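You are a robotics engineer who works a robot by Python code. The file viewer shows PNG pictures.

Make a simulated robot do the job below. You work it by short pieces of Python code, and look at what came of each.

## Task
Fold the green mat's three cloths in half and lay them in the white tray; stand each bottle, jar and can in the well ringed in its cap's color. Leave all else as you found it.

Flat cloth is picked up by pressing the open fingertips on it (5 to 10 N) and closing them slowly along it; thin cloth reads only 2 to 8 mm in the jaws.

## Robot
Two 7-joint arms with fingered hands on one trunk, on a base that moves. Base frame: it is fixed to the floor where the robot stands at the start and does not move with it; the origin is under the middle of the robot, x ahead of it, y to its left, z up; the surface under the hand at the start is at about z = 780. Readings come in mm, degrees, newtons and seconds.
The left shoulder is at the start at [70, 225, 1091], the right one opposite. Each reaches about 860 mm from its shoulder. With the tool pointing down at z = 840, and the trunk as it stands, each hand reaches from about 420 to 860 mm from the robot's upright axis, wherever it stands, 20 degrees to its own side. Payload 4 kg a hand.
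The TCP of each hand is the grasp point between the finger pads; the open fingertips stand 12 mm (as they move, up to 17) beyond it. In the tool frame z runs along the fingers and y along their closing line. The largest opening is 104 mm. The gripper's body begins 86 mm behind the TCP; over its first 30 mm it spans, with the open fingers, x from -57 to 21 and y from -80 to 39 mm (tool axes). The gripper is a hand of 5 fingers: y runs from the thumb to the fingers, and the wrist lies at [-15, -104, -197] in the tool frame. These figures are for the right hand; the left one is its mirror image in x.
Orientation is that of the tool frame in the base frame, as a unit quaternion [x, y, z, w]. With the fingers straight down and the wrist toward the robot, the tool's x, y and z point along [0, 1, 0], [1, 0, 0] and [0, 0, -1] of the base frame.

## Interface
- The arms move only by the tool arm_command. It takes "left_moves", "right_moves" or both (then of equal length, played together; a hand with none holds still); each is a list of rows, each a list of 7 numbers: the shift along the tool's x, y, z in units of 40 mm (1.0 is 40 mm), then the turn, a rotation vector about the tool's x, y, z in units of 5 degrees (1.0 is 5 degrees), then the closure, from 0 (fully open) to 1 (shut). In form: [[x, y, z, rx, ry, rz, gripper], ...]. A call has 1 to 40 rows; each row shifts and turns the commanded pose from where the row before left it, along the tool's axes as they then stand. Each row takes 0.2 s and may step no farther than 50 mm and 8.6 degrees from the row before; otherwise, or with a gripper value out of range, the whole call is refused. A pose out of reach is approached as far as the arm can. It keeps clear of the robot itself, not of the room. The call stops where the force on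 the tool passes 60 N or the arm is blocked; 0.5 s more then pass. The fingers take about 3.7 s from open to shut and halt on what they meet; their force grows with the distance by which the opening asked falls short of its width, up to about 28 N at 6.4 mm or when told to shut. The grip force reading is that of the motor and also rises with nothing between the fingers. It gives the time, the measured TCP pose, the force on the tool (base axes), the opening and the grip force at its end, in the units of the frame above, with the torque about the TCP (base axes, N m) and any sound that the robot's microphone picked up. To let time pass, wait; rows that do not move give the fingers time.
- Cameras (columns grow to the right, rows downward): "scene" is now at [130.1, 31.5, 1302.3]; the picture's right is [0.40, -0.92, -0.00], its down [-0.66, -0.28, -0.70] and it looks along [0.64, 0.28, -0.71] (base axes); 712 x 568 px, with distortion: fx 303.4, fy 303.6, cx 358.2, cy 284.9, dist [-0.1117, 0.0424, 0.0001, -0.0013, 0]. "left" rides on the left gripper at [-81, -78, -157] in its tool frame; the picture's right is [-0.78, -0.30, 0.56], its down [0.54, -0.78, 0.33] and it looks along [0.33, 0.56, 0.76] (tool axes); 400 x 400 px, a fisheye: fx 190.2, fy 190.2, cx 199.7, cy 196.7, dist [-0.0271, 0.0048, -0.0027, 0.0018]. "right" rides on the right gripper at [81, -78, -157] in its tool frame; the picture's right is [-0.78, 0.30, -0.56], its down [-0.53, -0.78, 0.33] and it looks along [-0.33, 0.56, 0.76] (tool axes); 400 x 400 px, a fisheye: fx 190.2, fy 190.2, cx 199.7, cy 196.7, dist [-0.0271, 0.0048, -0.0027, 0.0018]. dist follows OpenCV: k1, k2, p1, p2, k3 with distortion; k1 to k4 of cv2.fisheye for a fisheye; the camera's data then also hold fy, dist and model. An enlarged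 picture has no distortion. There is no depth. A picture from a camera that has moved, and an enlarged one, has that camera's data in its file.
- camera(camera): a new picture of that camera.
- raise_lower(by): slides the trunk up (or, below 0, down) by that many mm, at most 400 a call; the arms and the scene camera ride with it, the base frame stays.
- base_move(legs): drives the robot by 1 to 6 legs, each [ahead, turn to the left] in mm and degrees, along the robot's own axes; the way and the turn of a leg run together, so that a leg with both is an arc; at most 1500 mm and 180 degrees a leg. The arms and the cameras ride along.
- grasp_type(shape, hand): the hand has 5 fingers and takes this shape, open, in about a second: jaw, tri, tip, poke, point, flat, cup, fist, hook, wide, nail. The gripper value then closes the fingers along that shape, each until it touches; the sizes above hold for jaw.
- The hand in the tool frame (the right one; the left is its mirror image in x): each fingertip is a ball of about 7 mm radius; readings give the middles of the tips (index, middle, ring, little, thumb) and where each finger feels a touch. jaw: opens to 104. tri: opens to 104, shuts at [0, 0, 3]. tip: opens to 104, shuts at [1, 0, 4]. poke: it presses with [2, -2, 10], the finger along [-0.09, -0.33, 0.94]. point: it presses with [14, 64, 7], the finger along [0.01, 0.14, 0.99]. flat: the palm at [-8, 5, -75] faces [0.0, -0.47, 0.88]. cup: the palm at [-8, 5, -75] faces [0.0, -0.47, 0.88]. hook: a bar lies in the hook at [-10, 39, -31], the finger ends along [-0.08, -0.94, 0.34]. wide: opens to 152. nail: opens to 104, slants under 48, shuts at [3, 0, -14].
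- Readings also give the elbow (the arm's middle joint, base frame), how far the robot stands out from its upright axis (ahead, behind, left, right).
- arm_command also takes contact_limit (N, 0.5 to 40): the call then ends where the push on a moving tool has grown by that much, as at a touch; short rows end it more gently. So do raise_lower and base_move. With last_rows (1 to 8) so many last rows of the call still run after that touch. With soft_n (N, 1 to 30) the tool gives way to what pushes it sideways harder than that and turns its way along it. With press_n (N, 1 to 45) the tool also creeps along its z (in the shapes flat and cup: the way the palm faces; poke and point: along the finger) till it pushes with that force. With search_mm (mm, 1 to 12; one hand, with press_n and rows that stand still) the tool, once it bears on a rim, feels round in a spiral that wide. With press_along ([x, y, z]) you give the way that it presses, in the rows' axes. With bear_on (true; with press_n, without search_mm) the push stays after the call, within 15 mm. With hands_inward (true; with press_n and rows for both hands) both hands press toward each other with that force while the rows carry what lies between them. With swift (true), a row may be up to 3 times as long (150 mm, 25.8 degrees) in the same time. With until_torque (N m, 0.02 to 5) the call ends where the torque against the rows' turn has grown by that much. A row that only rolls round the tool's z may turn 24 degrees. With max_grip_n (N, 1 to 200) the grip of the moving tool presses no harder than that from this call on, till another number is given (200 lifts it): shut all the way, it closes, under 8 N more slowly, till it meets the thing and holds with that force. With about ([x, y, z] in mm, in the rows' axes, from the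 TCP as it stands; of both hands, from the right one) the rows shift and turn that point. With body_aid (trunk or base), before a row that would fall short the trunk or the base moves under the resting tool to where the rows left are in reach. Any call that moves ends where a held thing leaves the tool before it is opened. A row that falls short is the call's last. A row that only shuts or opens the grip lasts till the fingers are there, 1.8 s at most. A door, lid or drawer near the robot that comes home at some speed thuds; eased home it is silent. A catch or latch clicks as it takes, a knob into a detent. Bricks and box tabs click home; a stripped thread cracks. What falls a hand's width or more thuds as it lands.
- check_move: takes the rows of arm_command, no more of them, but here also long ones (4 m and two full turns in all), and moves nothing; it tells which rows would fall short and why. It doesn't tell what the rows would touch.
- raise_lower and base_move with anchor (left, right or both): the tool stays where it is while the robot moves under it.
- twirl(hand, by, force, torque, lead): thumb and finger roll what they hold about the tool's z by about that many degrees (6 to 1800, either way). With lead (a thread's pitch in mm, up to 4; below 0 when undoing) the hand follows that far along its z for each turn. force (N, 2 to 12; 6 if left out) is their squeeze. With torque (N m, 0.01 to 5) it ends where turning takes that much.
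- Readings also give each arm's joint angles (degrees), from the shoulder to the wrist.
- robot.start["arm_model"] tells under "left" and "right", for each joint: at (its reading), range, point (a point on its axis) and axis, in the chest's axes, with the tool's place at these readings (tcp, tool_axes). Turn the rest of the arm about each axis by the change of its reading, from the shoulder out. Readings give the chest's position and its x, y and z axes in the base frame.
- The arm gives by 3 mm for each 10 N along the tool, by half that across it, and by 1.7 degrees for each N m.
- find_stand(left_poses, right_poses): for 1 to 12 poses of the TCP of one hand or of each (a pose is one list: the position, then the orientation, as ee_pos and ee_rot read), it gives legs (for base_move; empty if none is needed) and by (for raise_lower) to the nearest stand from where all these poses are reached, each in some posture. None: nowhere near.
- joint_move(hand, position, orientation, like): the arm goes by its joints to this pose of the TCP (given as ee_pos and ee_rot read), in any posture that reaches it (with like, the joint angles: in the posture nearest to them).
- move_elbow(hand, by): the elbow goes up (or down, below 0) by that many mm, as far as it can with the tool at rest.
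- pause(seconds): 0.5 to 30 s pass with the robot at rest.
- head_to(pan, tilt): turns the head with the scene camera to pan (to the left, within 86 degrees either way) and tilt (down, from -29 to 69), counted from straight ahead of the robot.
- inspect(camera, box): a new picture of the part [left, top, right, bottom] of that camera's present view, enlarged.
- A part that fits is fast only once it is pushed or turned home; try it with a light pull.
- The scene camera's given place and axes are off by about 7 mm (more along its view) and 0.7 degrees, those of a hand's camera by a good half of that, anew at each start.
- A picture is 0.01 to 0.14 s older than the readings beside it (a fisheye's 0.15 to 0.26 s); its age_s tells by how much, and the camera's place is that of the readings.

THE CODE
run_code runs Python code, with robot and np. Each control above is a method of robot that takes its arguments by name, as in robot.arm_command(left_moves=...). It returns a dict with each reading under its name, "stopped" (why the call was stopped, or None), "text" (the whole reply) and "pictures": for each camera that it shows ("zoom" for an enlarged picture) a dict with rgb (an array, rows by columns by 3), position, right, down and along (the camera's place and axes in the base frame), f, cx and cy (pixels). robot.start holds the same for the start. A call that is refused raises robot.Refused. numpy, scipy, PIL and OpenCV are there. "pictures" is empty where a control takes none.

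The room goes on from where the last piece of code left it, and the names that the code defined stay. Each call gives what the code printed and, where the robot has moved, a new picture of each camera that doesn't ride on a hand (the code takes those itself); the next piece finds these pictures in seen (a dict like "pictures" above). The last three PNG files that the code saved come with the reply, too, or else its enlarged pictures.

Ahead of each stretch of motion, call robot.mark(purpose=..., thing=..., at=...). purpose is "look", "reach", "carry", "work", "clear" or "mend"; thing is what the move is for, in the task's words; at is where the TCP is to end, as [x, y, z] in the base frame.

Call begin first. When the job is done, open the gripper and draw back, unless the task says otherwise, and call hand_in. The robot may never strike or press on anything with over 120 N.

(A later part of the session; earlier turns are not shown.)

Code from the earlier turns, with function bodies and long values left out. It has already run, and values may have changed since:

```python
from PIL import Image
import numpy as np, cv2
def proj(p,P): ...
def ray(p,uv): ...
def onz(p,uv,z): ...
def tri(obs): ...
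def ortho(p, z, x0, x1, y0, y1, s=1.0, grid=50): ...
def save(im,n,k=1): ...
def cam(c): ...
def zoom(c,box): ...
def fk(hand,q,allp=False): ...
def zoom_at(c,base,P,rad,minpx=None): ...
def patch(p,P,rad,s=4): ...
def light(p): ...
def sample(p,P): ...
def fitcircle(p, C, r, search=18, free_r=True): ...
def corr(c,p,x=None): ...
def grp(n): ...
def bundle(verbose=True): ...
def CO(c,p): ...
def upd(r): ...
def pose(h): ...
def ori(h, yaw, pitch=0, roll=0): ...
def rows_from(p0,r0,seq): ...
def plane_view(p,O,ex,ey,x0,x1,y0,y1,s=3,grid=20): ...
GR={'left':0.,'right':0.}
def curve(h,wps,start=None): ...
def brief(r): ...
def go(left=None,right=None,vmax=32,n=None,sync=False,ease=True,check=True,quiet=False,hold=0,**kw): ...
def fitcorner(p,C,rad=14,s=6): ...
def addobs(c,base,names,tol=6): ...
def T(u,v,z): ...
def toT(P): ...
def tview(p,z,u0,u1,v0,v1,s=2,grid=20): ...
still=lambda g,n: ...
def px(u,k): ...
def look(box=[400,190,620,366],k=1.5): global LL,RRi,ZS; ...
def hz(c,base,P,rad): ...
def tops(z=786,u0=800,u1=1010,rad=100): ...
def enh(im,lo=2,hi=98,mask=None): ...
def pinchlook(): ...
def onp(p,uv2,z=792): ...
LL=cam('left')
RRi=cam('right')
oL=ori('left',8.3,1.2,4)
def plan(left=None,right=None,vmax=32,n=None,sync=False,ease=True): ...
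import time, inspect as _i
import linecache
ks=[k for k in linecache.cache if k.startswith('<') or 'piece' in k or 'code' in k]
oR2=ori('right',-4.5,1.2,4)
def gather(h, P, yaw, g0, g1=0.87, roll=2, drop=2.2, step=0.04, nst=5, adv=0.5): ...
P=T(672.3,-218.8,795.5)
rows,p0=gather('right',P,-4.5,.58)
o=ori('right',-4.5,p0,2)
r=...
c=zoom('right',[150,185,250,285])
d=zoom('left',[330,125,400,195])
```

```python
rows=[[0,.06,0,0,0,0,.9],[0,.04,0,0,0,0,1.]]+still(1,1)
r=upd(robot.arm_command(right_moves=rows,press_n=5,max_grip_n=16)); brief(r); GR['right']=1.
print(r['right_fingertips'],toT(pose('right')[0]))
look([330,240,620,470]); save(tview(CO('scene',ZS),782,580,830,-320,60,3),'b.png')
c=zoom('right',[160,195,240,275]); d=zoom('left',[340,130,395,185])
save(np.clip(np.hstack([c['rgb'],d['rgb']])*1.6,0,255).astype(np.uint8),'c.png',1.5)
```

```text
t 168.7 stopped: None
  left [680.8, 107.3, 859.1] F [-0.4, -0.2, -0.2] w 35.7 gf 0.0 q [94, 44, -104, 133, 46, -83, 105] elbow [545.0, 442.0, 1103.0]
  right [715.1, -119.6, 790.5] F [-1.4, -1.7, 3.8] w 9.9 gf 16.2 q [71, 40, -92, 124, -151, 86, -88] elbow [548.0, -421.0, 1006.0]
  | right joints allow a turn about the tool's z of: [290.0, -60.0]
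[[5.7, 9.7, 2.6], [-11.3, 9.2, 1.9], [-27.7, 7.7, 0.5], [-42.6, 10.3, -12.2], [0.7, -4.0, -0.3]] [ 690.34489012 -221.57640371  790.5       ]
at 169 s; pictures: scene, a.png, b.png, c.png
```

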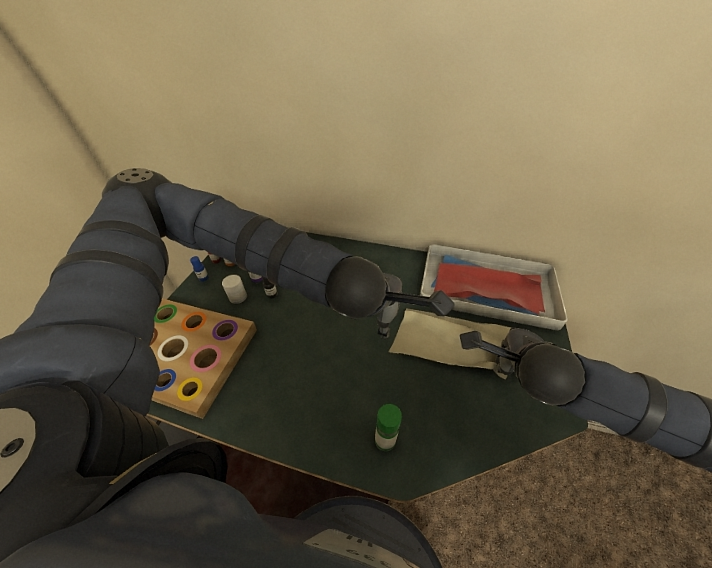

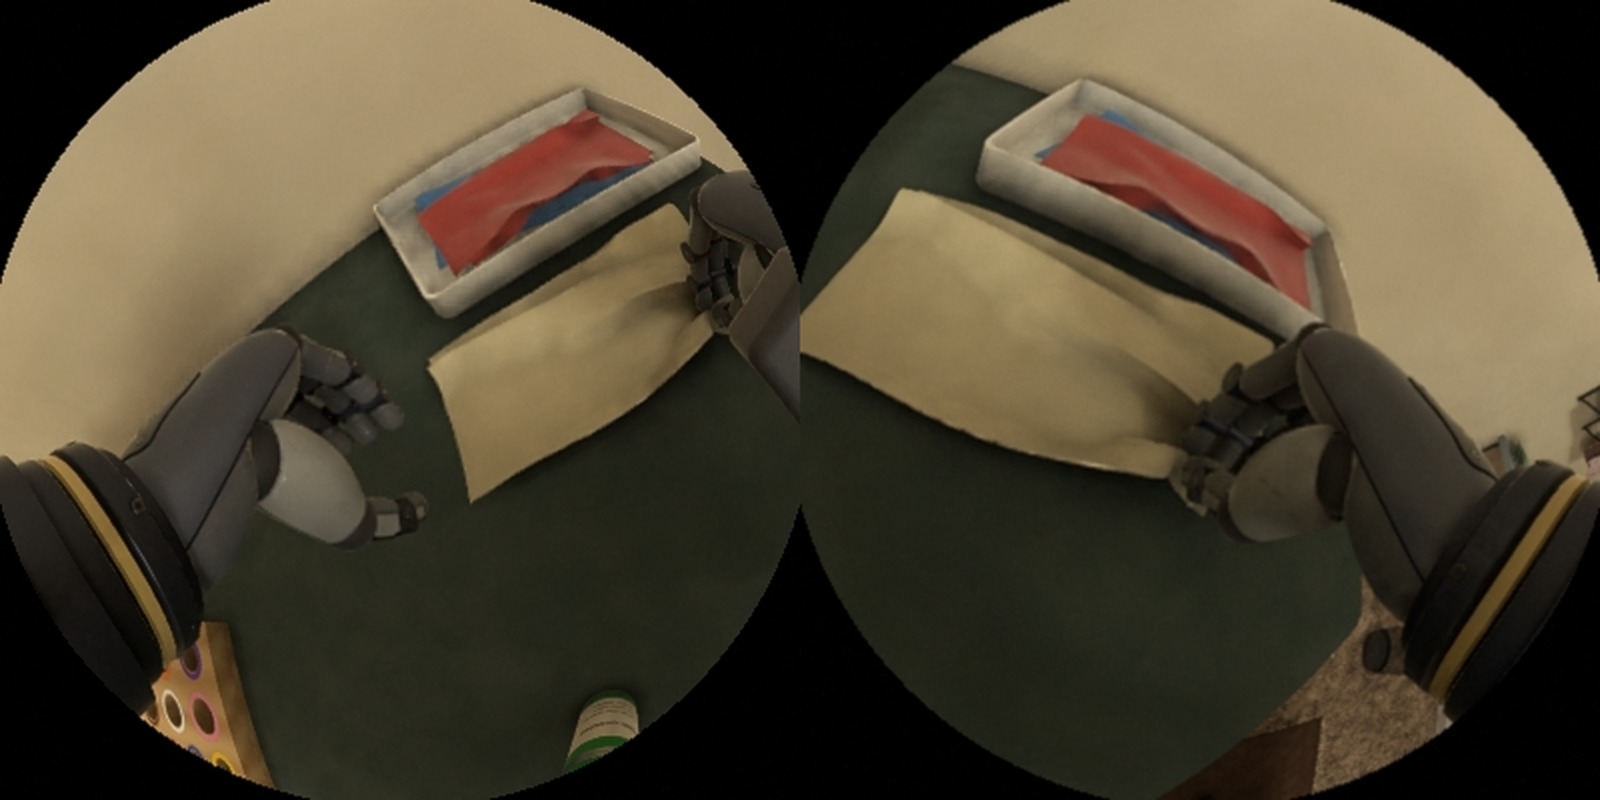

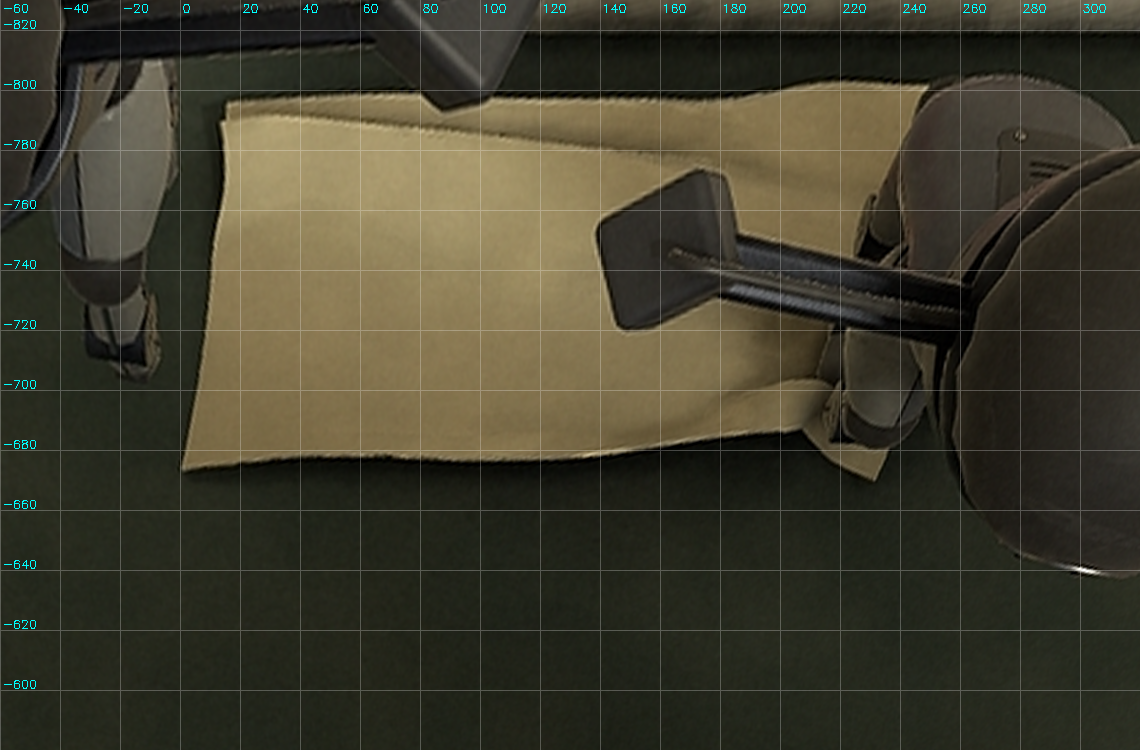

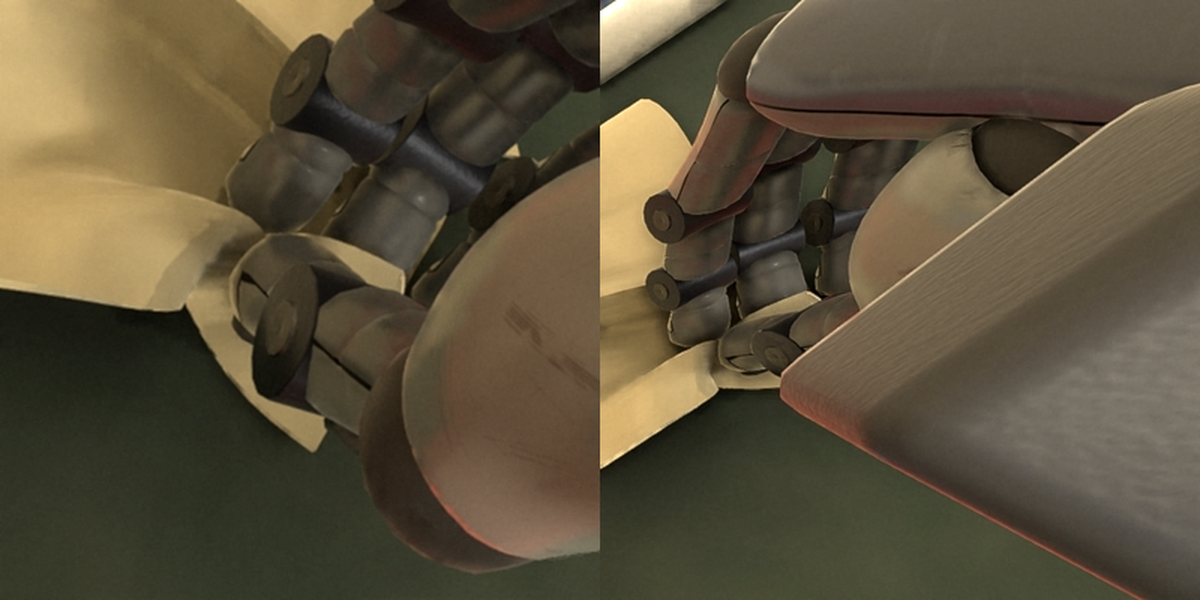

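```python
robot.mark(purpose='mend',thing='beige cloth',at=T(600,-252,806).tolist())
oR3=ori('right',8.3,2.5,4); oL3=ori('left',8.3,2.15,2)
r=go(right=[(T(686,-222,803),ori('right',-4,4,2.5),1),(T(650,-232,808),ori('right',1,3,3),1),(T(600,-252,808),oR3,1)],
     left=[(T(688,6,857),oL,.62),(T(678,-6,850),oL,.58),(T(662,-22,840),oL3,.58)],vmax=11,sync=True)
print(r['right_fingertips'])
look([330,240,620,470]); save(tview(CO('scene',ZS),782,540,830,-320,60,3),'b.png')
a=hz('left',LL,T(660,-60,785),130); save(tview(a,782,540,830,-320,60,3),'c.png')
```

```text
t 172.1 stopped: None
  left [658.5, 73.8, 839.8] F [0.6, 0.9, 0.4] w 42.8 gf 0.0 q [90, 35, -104, 134, 42, -90, 112] elbow [575.0, 402.0, 1088.0]
  right [630.4, -163.5, 805.1] F [0.8, -1.2, -1.6] w 3.4 gf 15.8 q [70, 59, -93, 142, -151, 76, -96] elbow [473.0, -496.0, 1028.0]
  | left joints allow a turn about the tool's z of: [70.0, -70.0]
  | right joints allow a turn about the tool's z of: [300.0, -50.0]
[[7.3, 8.6, 4.3], [-11.5, 7.5, 2.6], [-28.9, 3.8, 0.2], [-41.7, 6.5, -12.2], [0.0, -2.5, 0.9]]
at 172 s; pictures: scene, a.png, b.png, c.png
```

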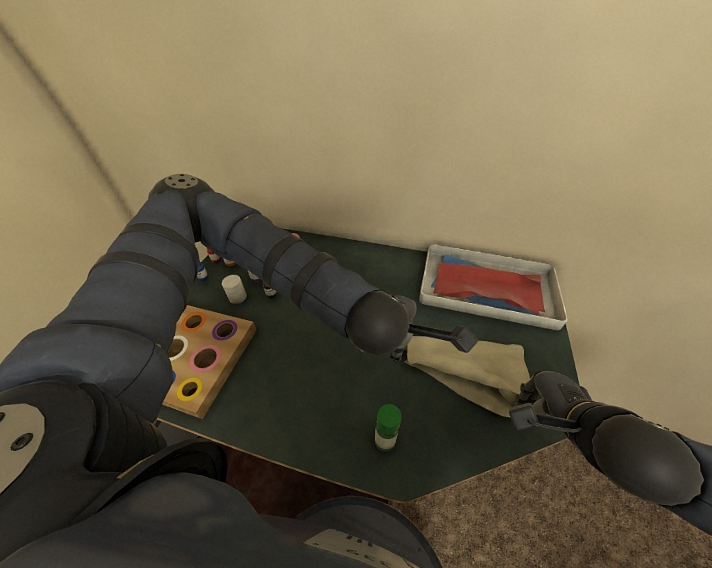

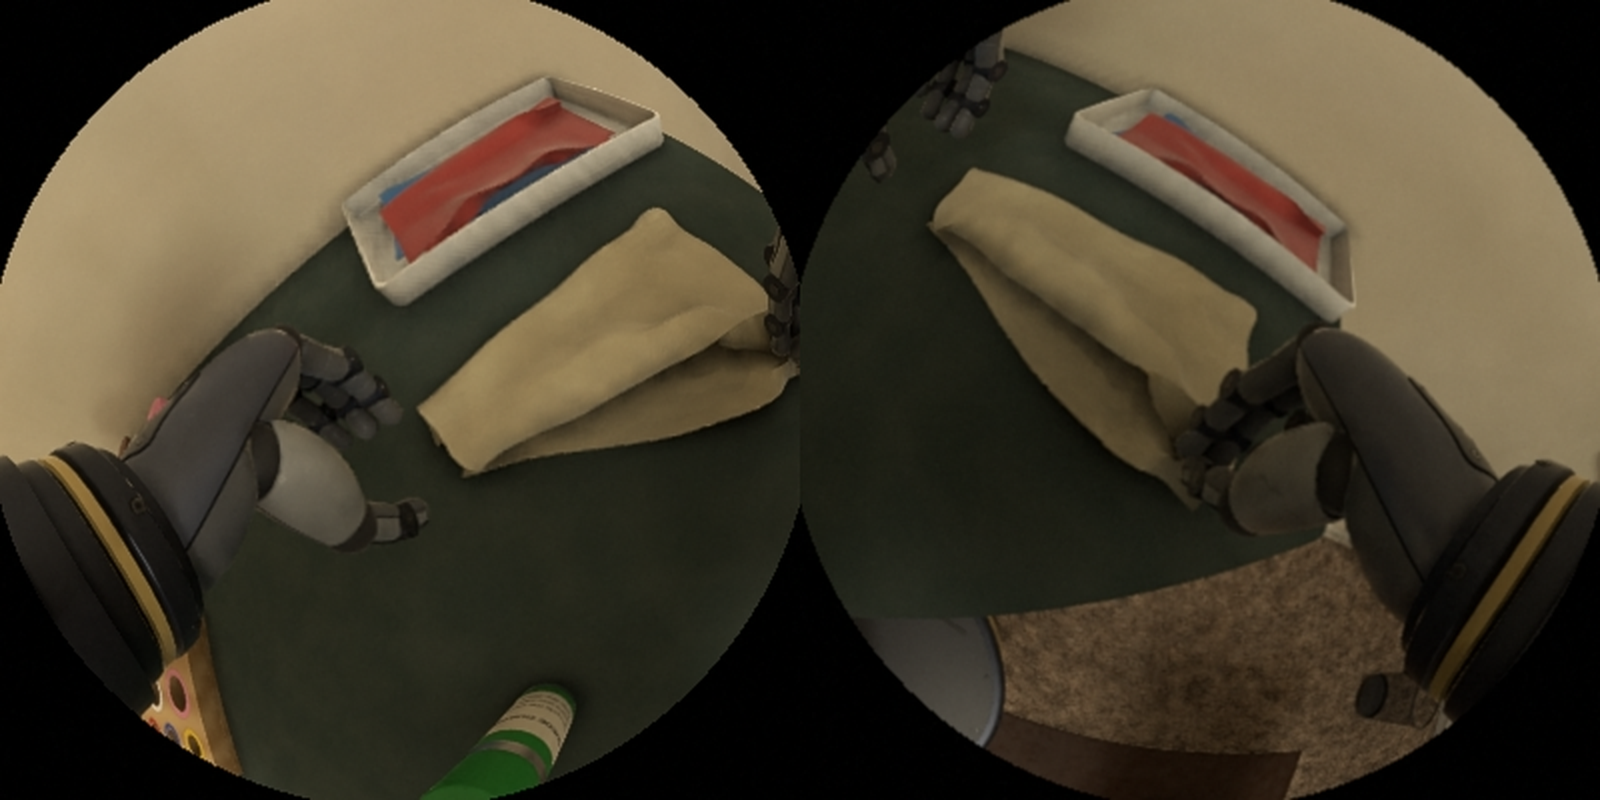

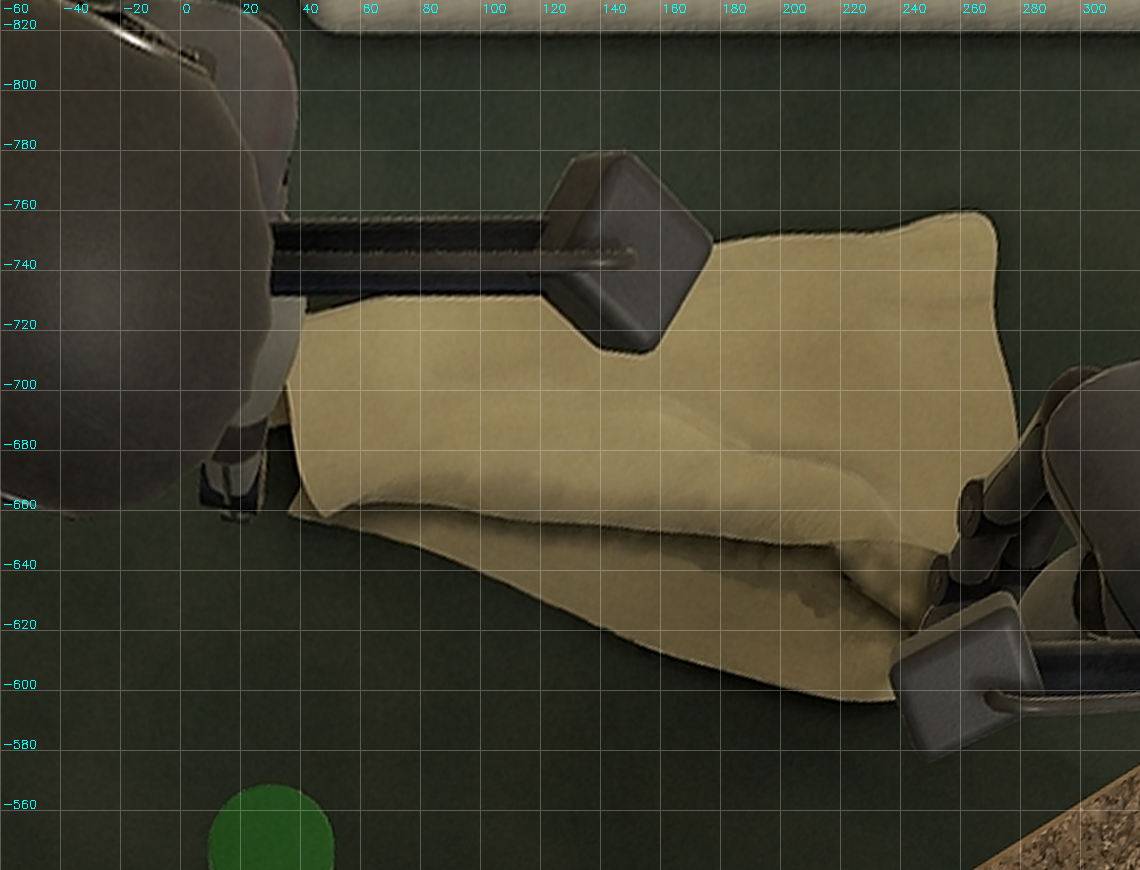

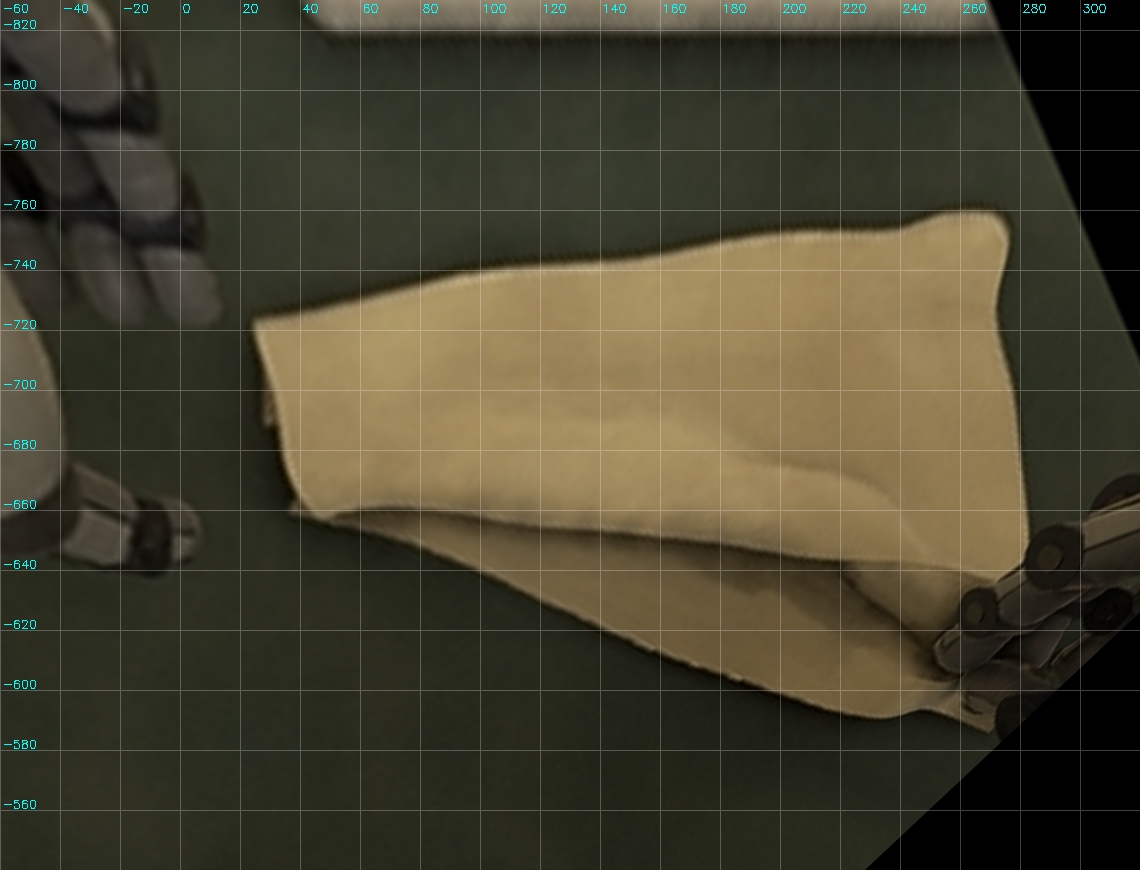

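```python
Pc=T(672,-55,790)
a=hz('left',LL,Pc,60); b=hz('right',RRi,Pc,65); s=hz('scene',cam('scene'),Pc,60)
br=lambda p:np.clip(p['rgb']*1.6,0,255).astype(np.uint8)
print(a['rgb'].shape,b['rgb'].shape,s['rgb'].shape)
save(br(a),'a.png',1000/a['rgb'].shape[1]); save(br(b),'b.png',1000/b['rgb'].shape[1]); save(br(s),'c.png',1000/s['rgb'].shape[1])
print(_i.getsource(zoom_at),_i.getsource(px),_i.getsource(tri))
```

```text
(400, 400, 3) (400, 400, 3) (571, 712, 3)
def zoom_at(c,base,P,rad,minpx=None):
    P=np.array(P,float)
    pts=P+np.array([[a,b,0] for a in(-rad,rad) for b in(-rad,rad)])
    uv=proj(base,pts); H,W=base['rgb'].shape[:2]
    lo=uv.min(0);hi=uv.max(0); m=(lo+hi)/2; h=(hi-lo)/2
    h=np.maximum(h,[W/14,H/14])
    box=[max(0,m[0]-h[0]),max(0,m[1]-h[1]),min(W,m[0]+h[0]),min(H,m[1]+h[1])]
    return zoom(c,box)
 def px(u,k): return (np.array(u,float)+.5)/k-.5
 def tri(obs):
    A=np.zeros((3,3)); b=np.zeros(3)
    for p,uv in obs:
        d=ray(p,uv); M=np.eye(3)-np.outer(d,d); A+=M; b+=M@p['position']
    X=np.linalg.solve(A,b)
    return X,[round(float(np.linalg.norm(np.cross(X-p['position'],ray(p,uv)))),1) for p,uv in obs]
at 172 s; pictures: a.png, b.png, c.png
```

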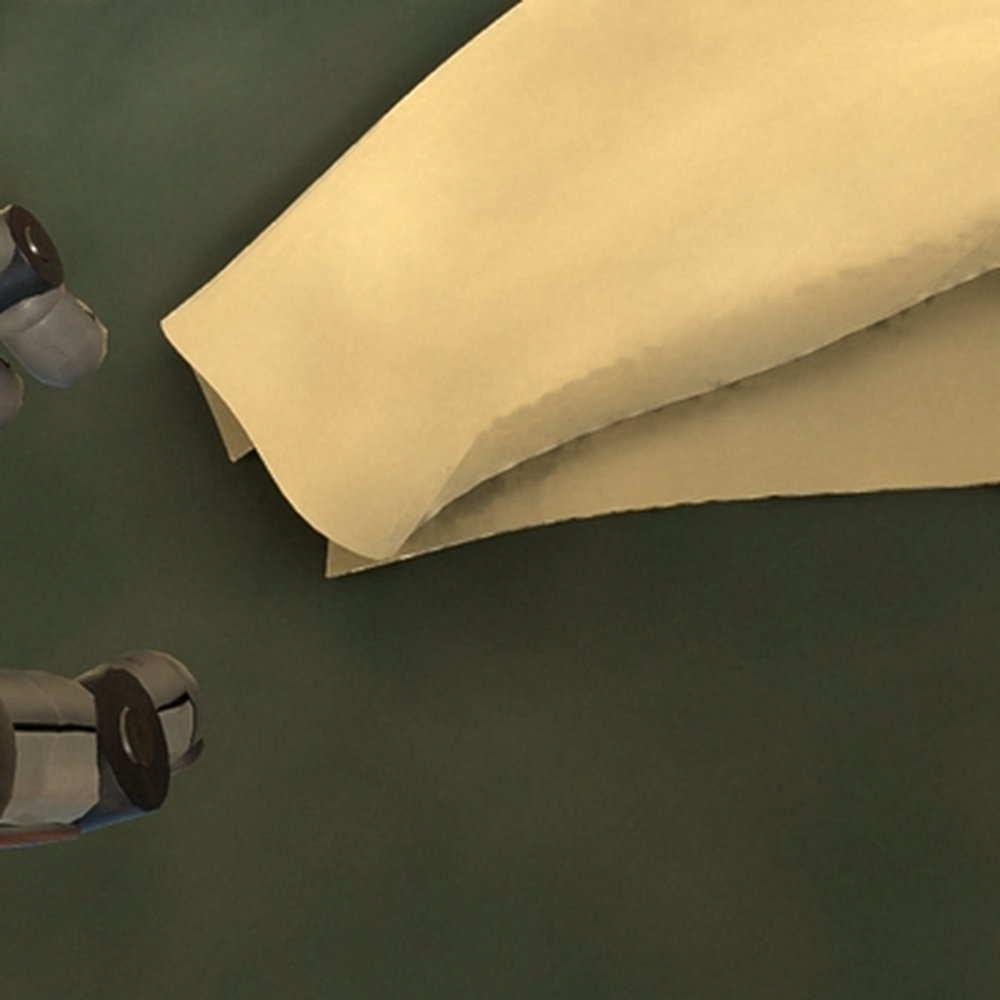

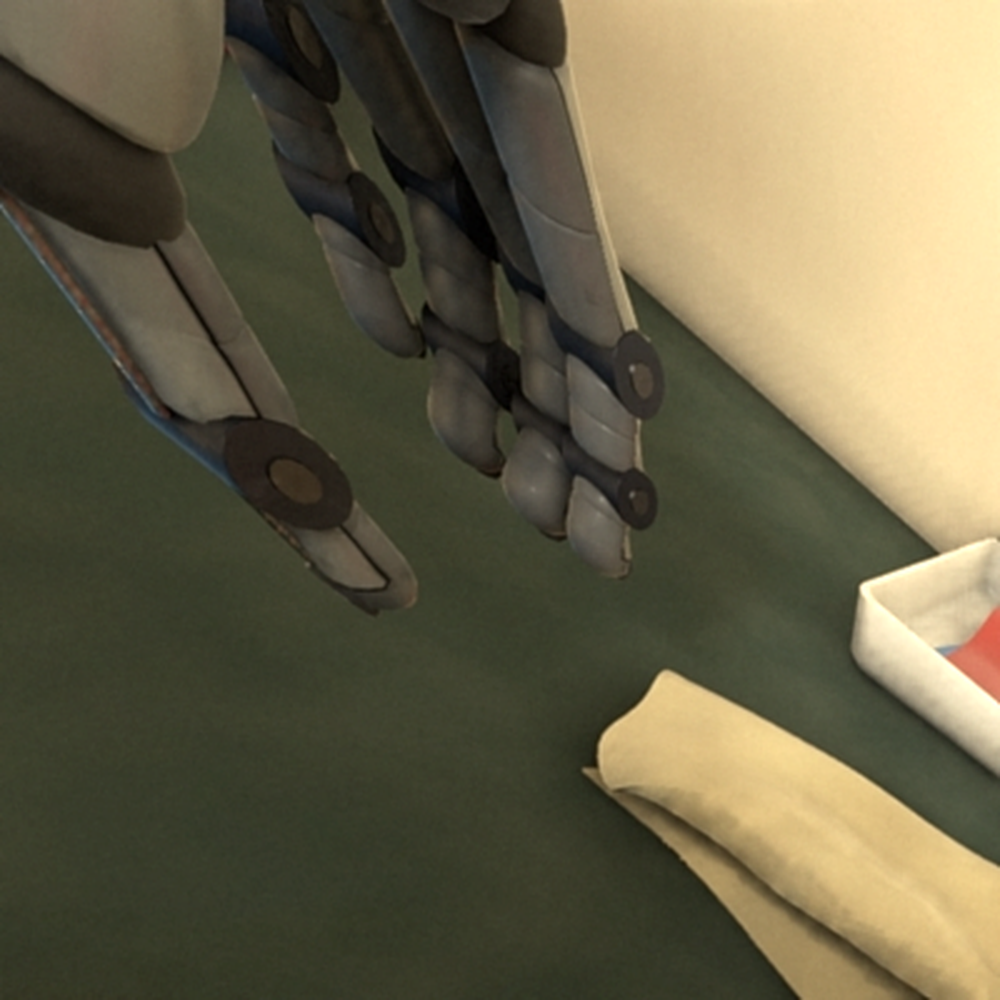

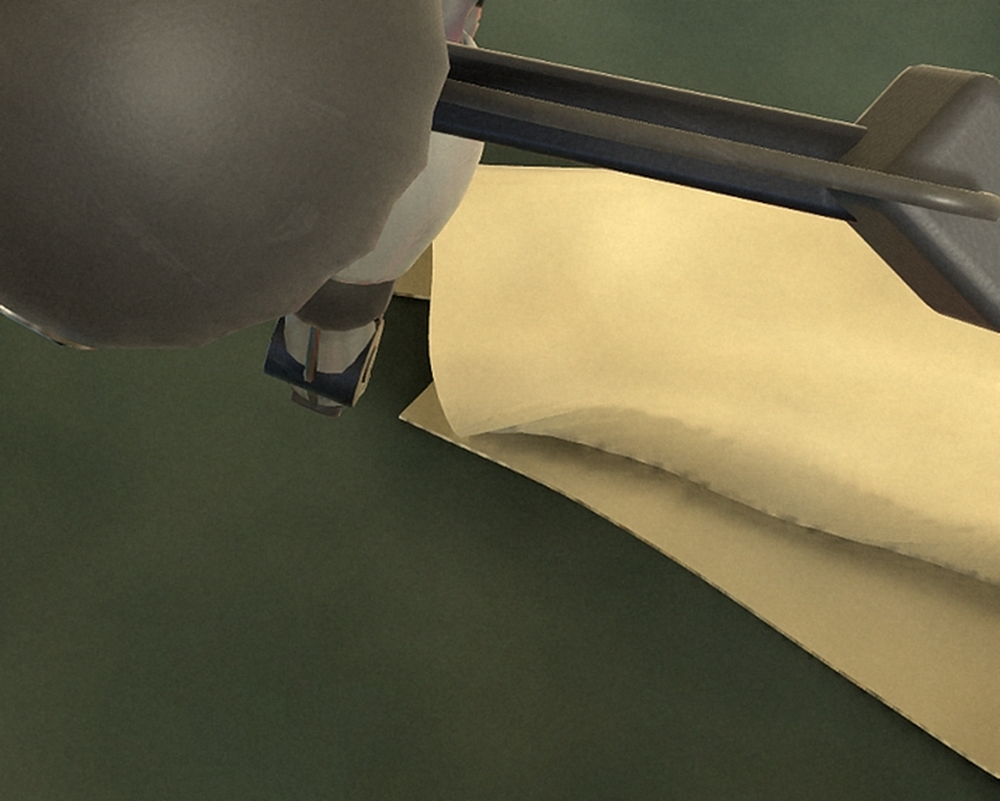

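```python
k2=1000/400; ks_=1000/712
for n,ob in dict(corner=[(a,px((327,577),k2)),(b,px((583,768),k2)),(s,px((399,417),ks_))],
                 crest=[(a,px((385,558),k2)),(b,px((612,789),k2)),(s,px((464,437),ks_))],
                 foldend=[(a,px((162,323),k2)),(b,px((666,670),k2))]).items():
    X,e=tri(ob); print(n,toT(X).round(1),e)
def curve3(pA,ptsA,kA,pB,ptsB,kB):
    ptsB=np.array(ptsB,float); t=np.linspace(0,len(ptsB)-1,300); B=np.c_[np.interp(t,range(len(ptsB)),ptsB[:,0]),np.interp(t,range(len(ptsB)),ptsB[:,1])]
    for q in ptsA:
        best=min((tri([(pA,px(q,kA)),(pB,px(w,kB))]) for w in B),key=lambda x:x[1][0]); print('  ',toT(best[0]).round(1),best[1])
print('hem'); curve3(s,[(470,447),(560,495),(680,567),(800,647)],ks_,b,[(583,768),(620,805),(680,857),(740,930),(800,997)],k2)
print('left edge'); curve3(a,[(200,371),(240,420),(262,460),(290,503),(330,535)],k2,b,[(666,670),(650,692),(628,714),(607,729),(598,750),(600,775),(612,789)],k2)
print(r['left_fingertips'])
```

```text
corner [659.2 -36.  781.1] [0.2, 0.1, 0.2]
crest [655.6 -48.8 785.1] [0.8, 0.5, 0.6]
foldend [710.8 -29.7 796. ] [1.4, 1.4]
hem
   [645.6 -50.6 799. ] [0.2, 0.2]
   [633.2 -68.4 811.3] [0.0, 0.0]
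   [636.1 -94.  790.6] [0.0, 0.0]
   [ 625.6 -117.6  790.9] [0.0, 0.0]
left edge
   [697.4 -34.6 798.2] [0.0, 0.0]
   [685.1 -37.8 797.5] [0.0, 0.0]
   [677.6 -37.9 794.9] [0.0, 0.0]
   [668.  -39.6 795.2] [0.0, 0.0]
   [659.6 -43.8 795.4] [0.0, 0.0]
[[-6.6, 27.4, 4.1], [10.7, 28.7, 3.6], [28.1, 29.0, 0.1], [43.2, 30.7, -12.3], [-0.3, -29.4, 3.8]]
at 172 s; pictures: none, as the robot has not moved
```

```python
def chk(left=None,right=None,**k):
    mv,q=plan(left,right,**k); t=robot.check_move(**mv); return len(list(mv.values())[0]),t['text']
for pit,rol in((5,5),(20,15),(30,20),(40,25)):
    print(pit,rol,chk(right=[(T(640,-215,900),ori('right',8.3,pit/3,rol/3+3),1),(T(680,-160,1115),ori('right',8.3,pit,rol),1)]))
print(chk(left=[(T(665,20,880),ori('left',8.3,3,40),.58)]))
print(robot.start['arm_model']['right'])
```

```text
5 5 (13, 'every row is in reach\nright fingertips at the last pose, as now bent (base frame): [[703.0, -50.0, 1112.0], [706.0, -68.0, 1111.0], [703.0, -86.0, 1113.0], [708.0, -100.0, 1124.0], [693.0, -59.0, 1113.0]]')
20 15 (13, 'every row is in reach\nright fingertips at the last pose, as now bent (base frame): [[703.0, -50.0, 1116.0], [707.0, -67.0, 1112.0], [706.0, -85.0, 1109.0], [708.0, -101.0, 1118.0], [694.0, -59.0, 1113.0]]')
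30 20 (13, 'every row is in reach\nright fingertips at the last pose, as now bent (base frame): [[703.0, -50.0, 1118.0], [708.0, -66.0, 1113.0], [708.0, -84.0, 1108.0], [709.0, -101.0, 1115.0], [694.0, -59.0, 1113.0]]')
40 25 (13, 'right hand would fall short: row 6 (row 6: joint 4 at its end (1 is at the shoulder); short by 30.0 mm and 4.0 degrees; another posture of the arm reaches the last pose; with body_aid the robot looks for a place from which the rows are in reach)\nright fingertips at the last pose, as now bent (base frame): [[702.0, -50.0, 1120.0], [708.0, -66.0, 1115.0], [710.0, -82.0, 1108.0], [712.0, -100.0, 1114.0], [695.0, -59.0, 1112.0]]')
(7, 'every row is in reach\nleft fingertips at the last pose, as now bent (base frame): [[684.0, 113.0, 882.0], [684.0, 126.0, 871.0], [682.0, 142.0, 863.0], [681.0, 161.0, 863.0], [627.0, 110.0, 876.0]]')
{'at': [106.34, 10.93, -90.13, 114.56, -110.11, 94.69, -77.26], 'range': [[-66.0, 170.0], [-23.0, 147.0], [-147.0, 147.0], [2.0, 144.0], [-164.0, 164.0], [-115.0, 115.0], [-172.0, 172.0]], 'point': [[69.5, -152.6, -3.3], [69.5, -222.6, -3.1], [162.8, -241.3, 24.3], [384.0, -265.3, 89.3], [380.3, -164.2, 87.7], [332.7, 40.6, 72.9], [365.8, 40.5, 28.9]], 'axis': [[0.0, -1.0, 0.0022], [0.2818, -0.0021, -0.9595], [0.9421, -0.1889, 0.2771], [-0.2814, 0.0043, 0.9596], [-0.2256, 0.9717, -0.0706], [-0.779, -0.2235, -0.5858], [0.6014, -0.0025, -0.7989]], 'slides': [False, False, False, False, False, False, False], 'tcp': [437.1, 54.9, -124.5], 'tool_axes': [[-0.0009, 1.0, -0.0038], [1.0, 0.0009, -0.0005], [-0.0005, -0.0038, -1.0]]}
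at 172 s; pictures: scene
```

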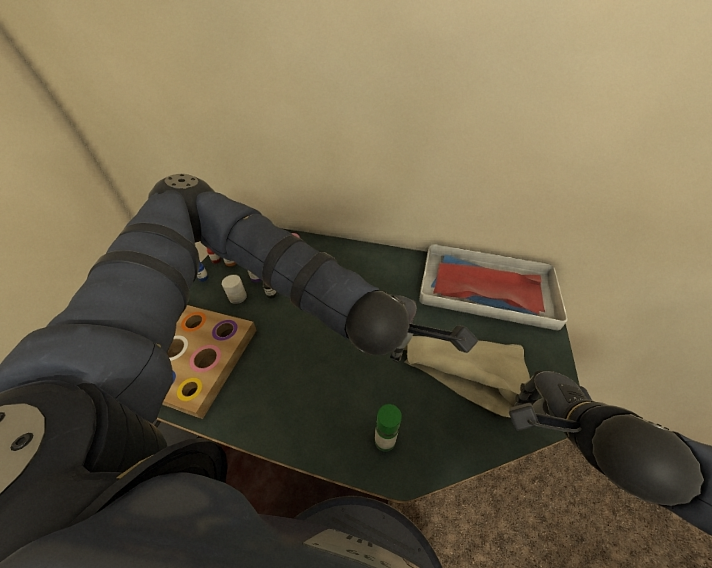

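```python
robot.mark(purpose='mend',thing='beige cloth',at=T(690,-180,1100).tolist())
r=go(right=[(T(645,-228,885),ori('right',8.3,4,6),1),(T(690,-180,1100),ori('right',8.3,8,12),1)],
     left=[(T(668,-8,858),ori('left',8.3,3,14),.62),(T(680,-5,885),ori('left',8.3,3,35),.66)],vmax=20,sync=True,hold=2)
print(r['right_fingertips'])
look([340,150,600,440])
```

```text
t 176.4 stopped: None
  left [673.3, 92.7, 885.1] F [-1.4, -0.3, -1.1] w 35.4 gf 0.0 q [83, 64, -99, 140, 29, -54, 116] elbow [457.0, 513.0, 1070.0]
  right [708.5, -77.7, 1100.3] F [1.3, -0.9, -0.7] w 3.4 gf 16.1 q [104, 39, -69, 120, -106, 88, -105] elbow [555.0, -418.0, 1163.0]
  | left_mean force: [-1.44, -0.28, -1.16]
  | right_mean force: [1.12, -0.82, -0.47]
  | left joints allow a turn about the tool's z of: [360.0, -80.0]
  | right joints allow a turn about the tool's z of: [320.0, -50.0]
[[7.3, 8.6, 4.3], [-11.5, 7.5, 2.6], [-28.9, 3.8, 0.2], [-41.7, 6.5, -12.2], [0.0, -2.5, 0.9]]
at 177 s; pictures: scene, a.png, b.png
```

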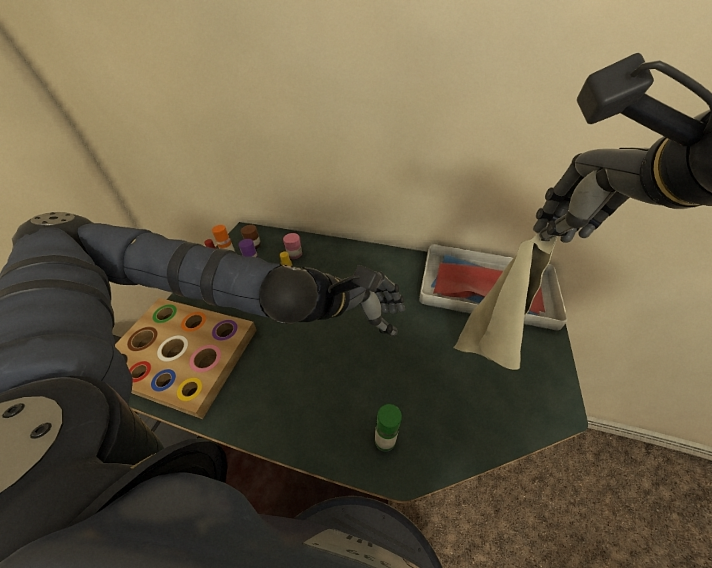

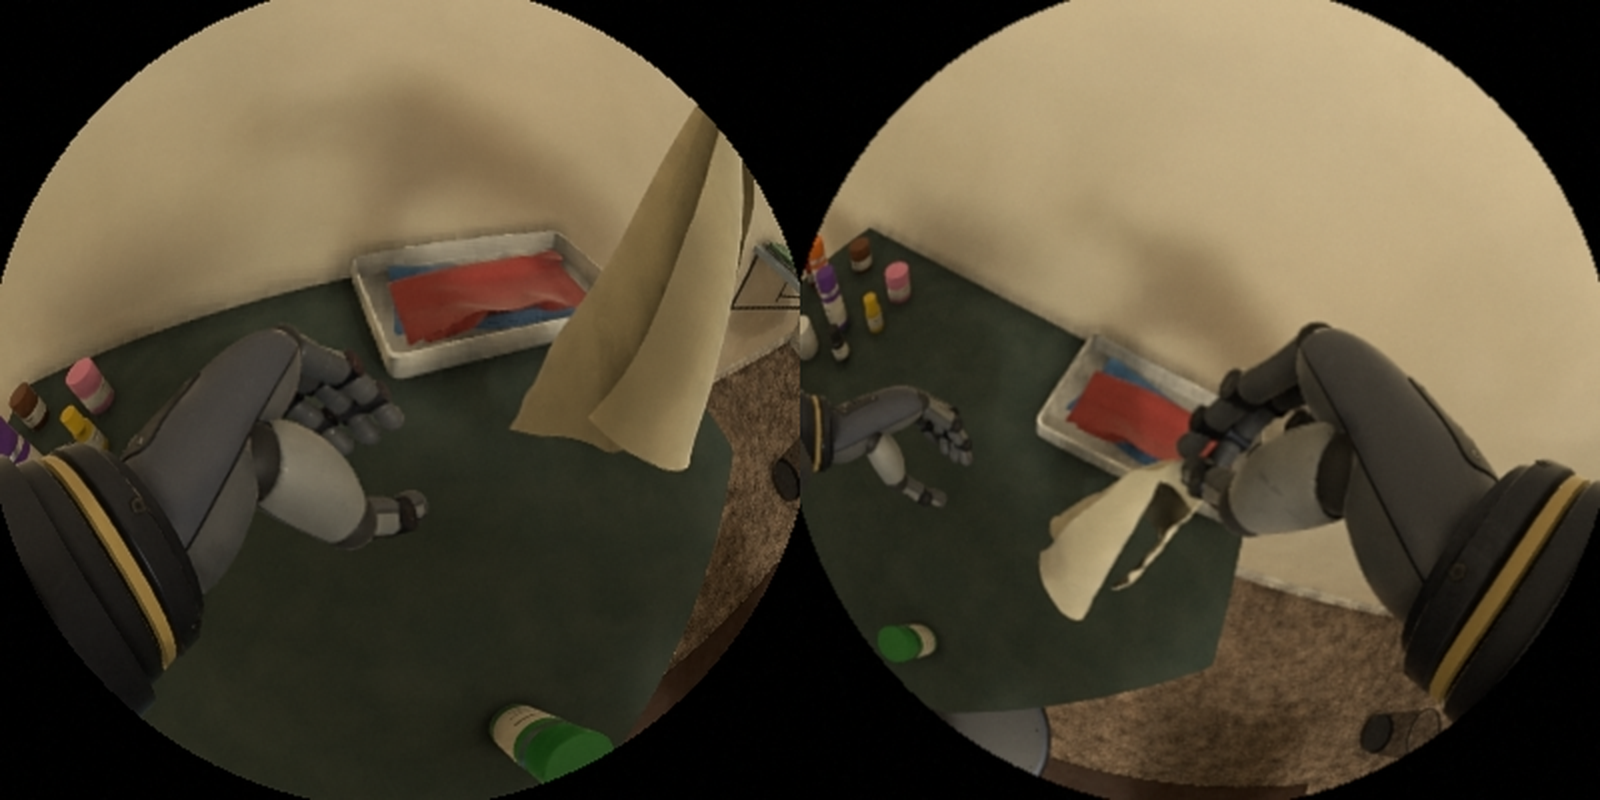

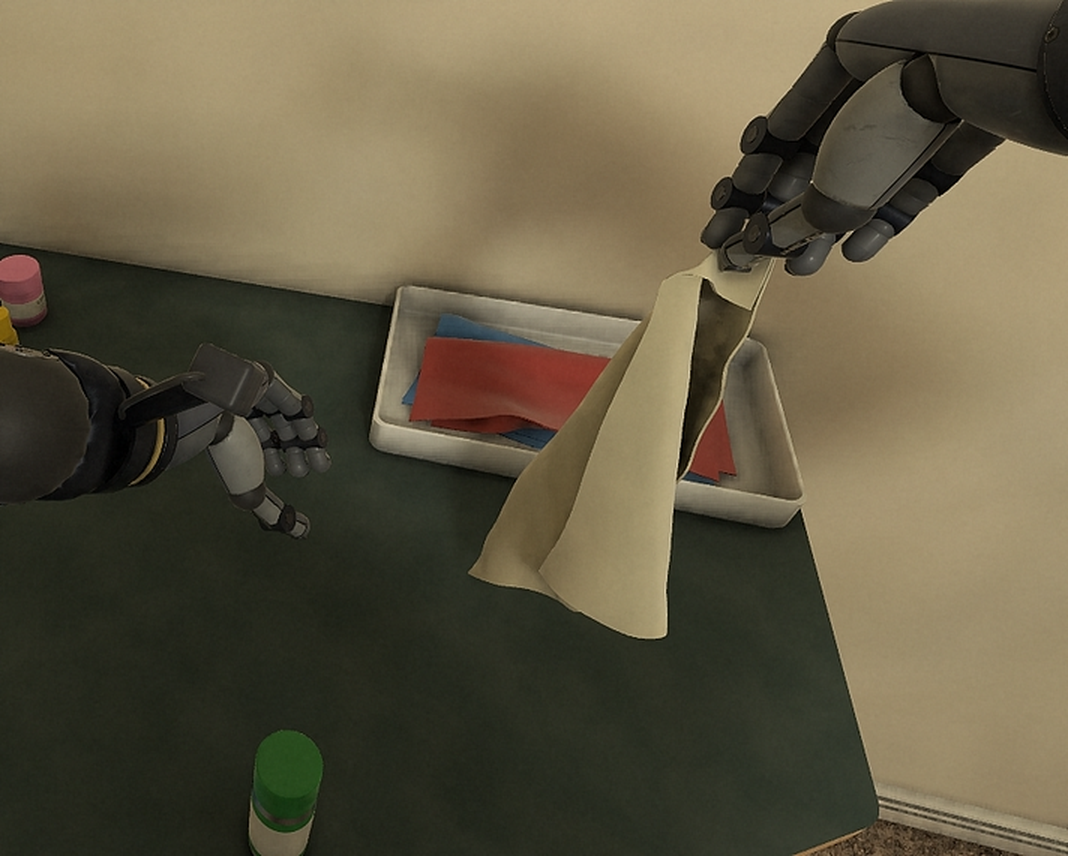

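```python
a=CO('left',zoom('left',[240,110,390,260])); b=CO('right',zoom('right',[105,215,205,315])); s=CO('scene',zoom('scene',[440,225,570,380]))
print(a['rgb'].shape,b['rgb'].shape,s['rgb'].shape)
save(br(a),'a.png',2.5); save(br(b),'b.png',2.5); save(br(s),'c.png',2)
```

```text
(400, 400, 3) (400, 400, 3) (571, 712, 3)
at 180 s; pictures: a.png, b.png, c.png
```

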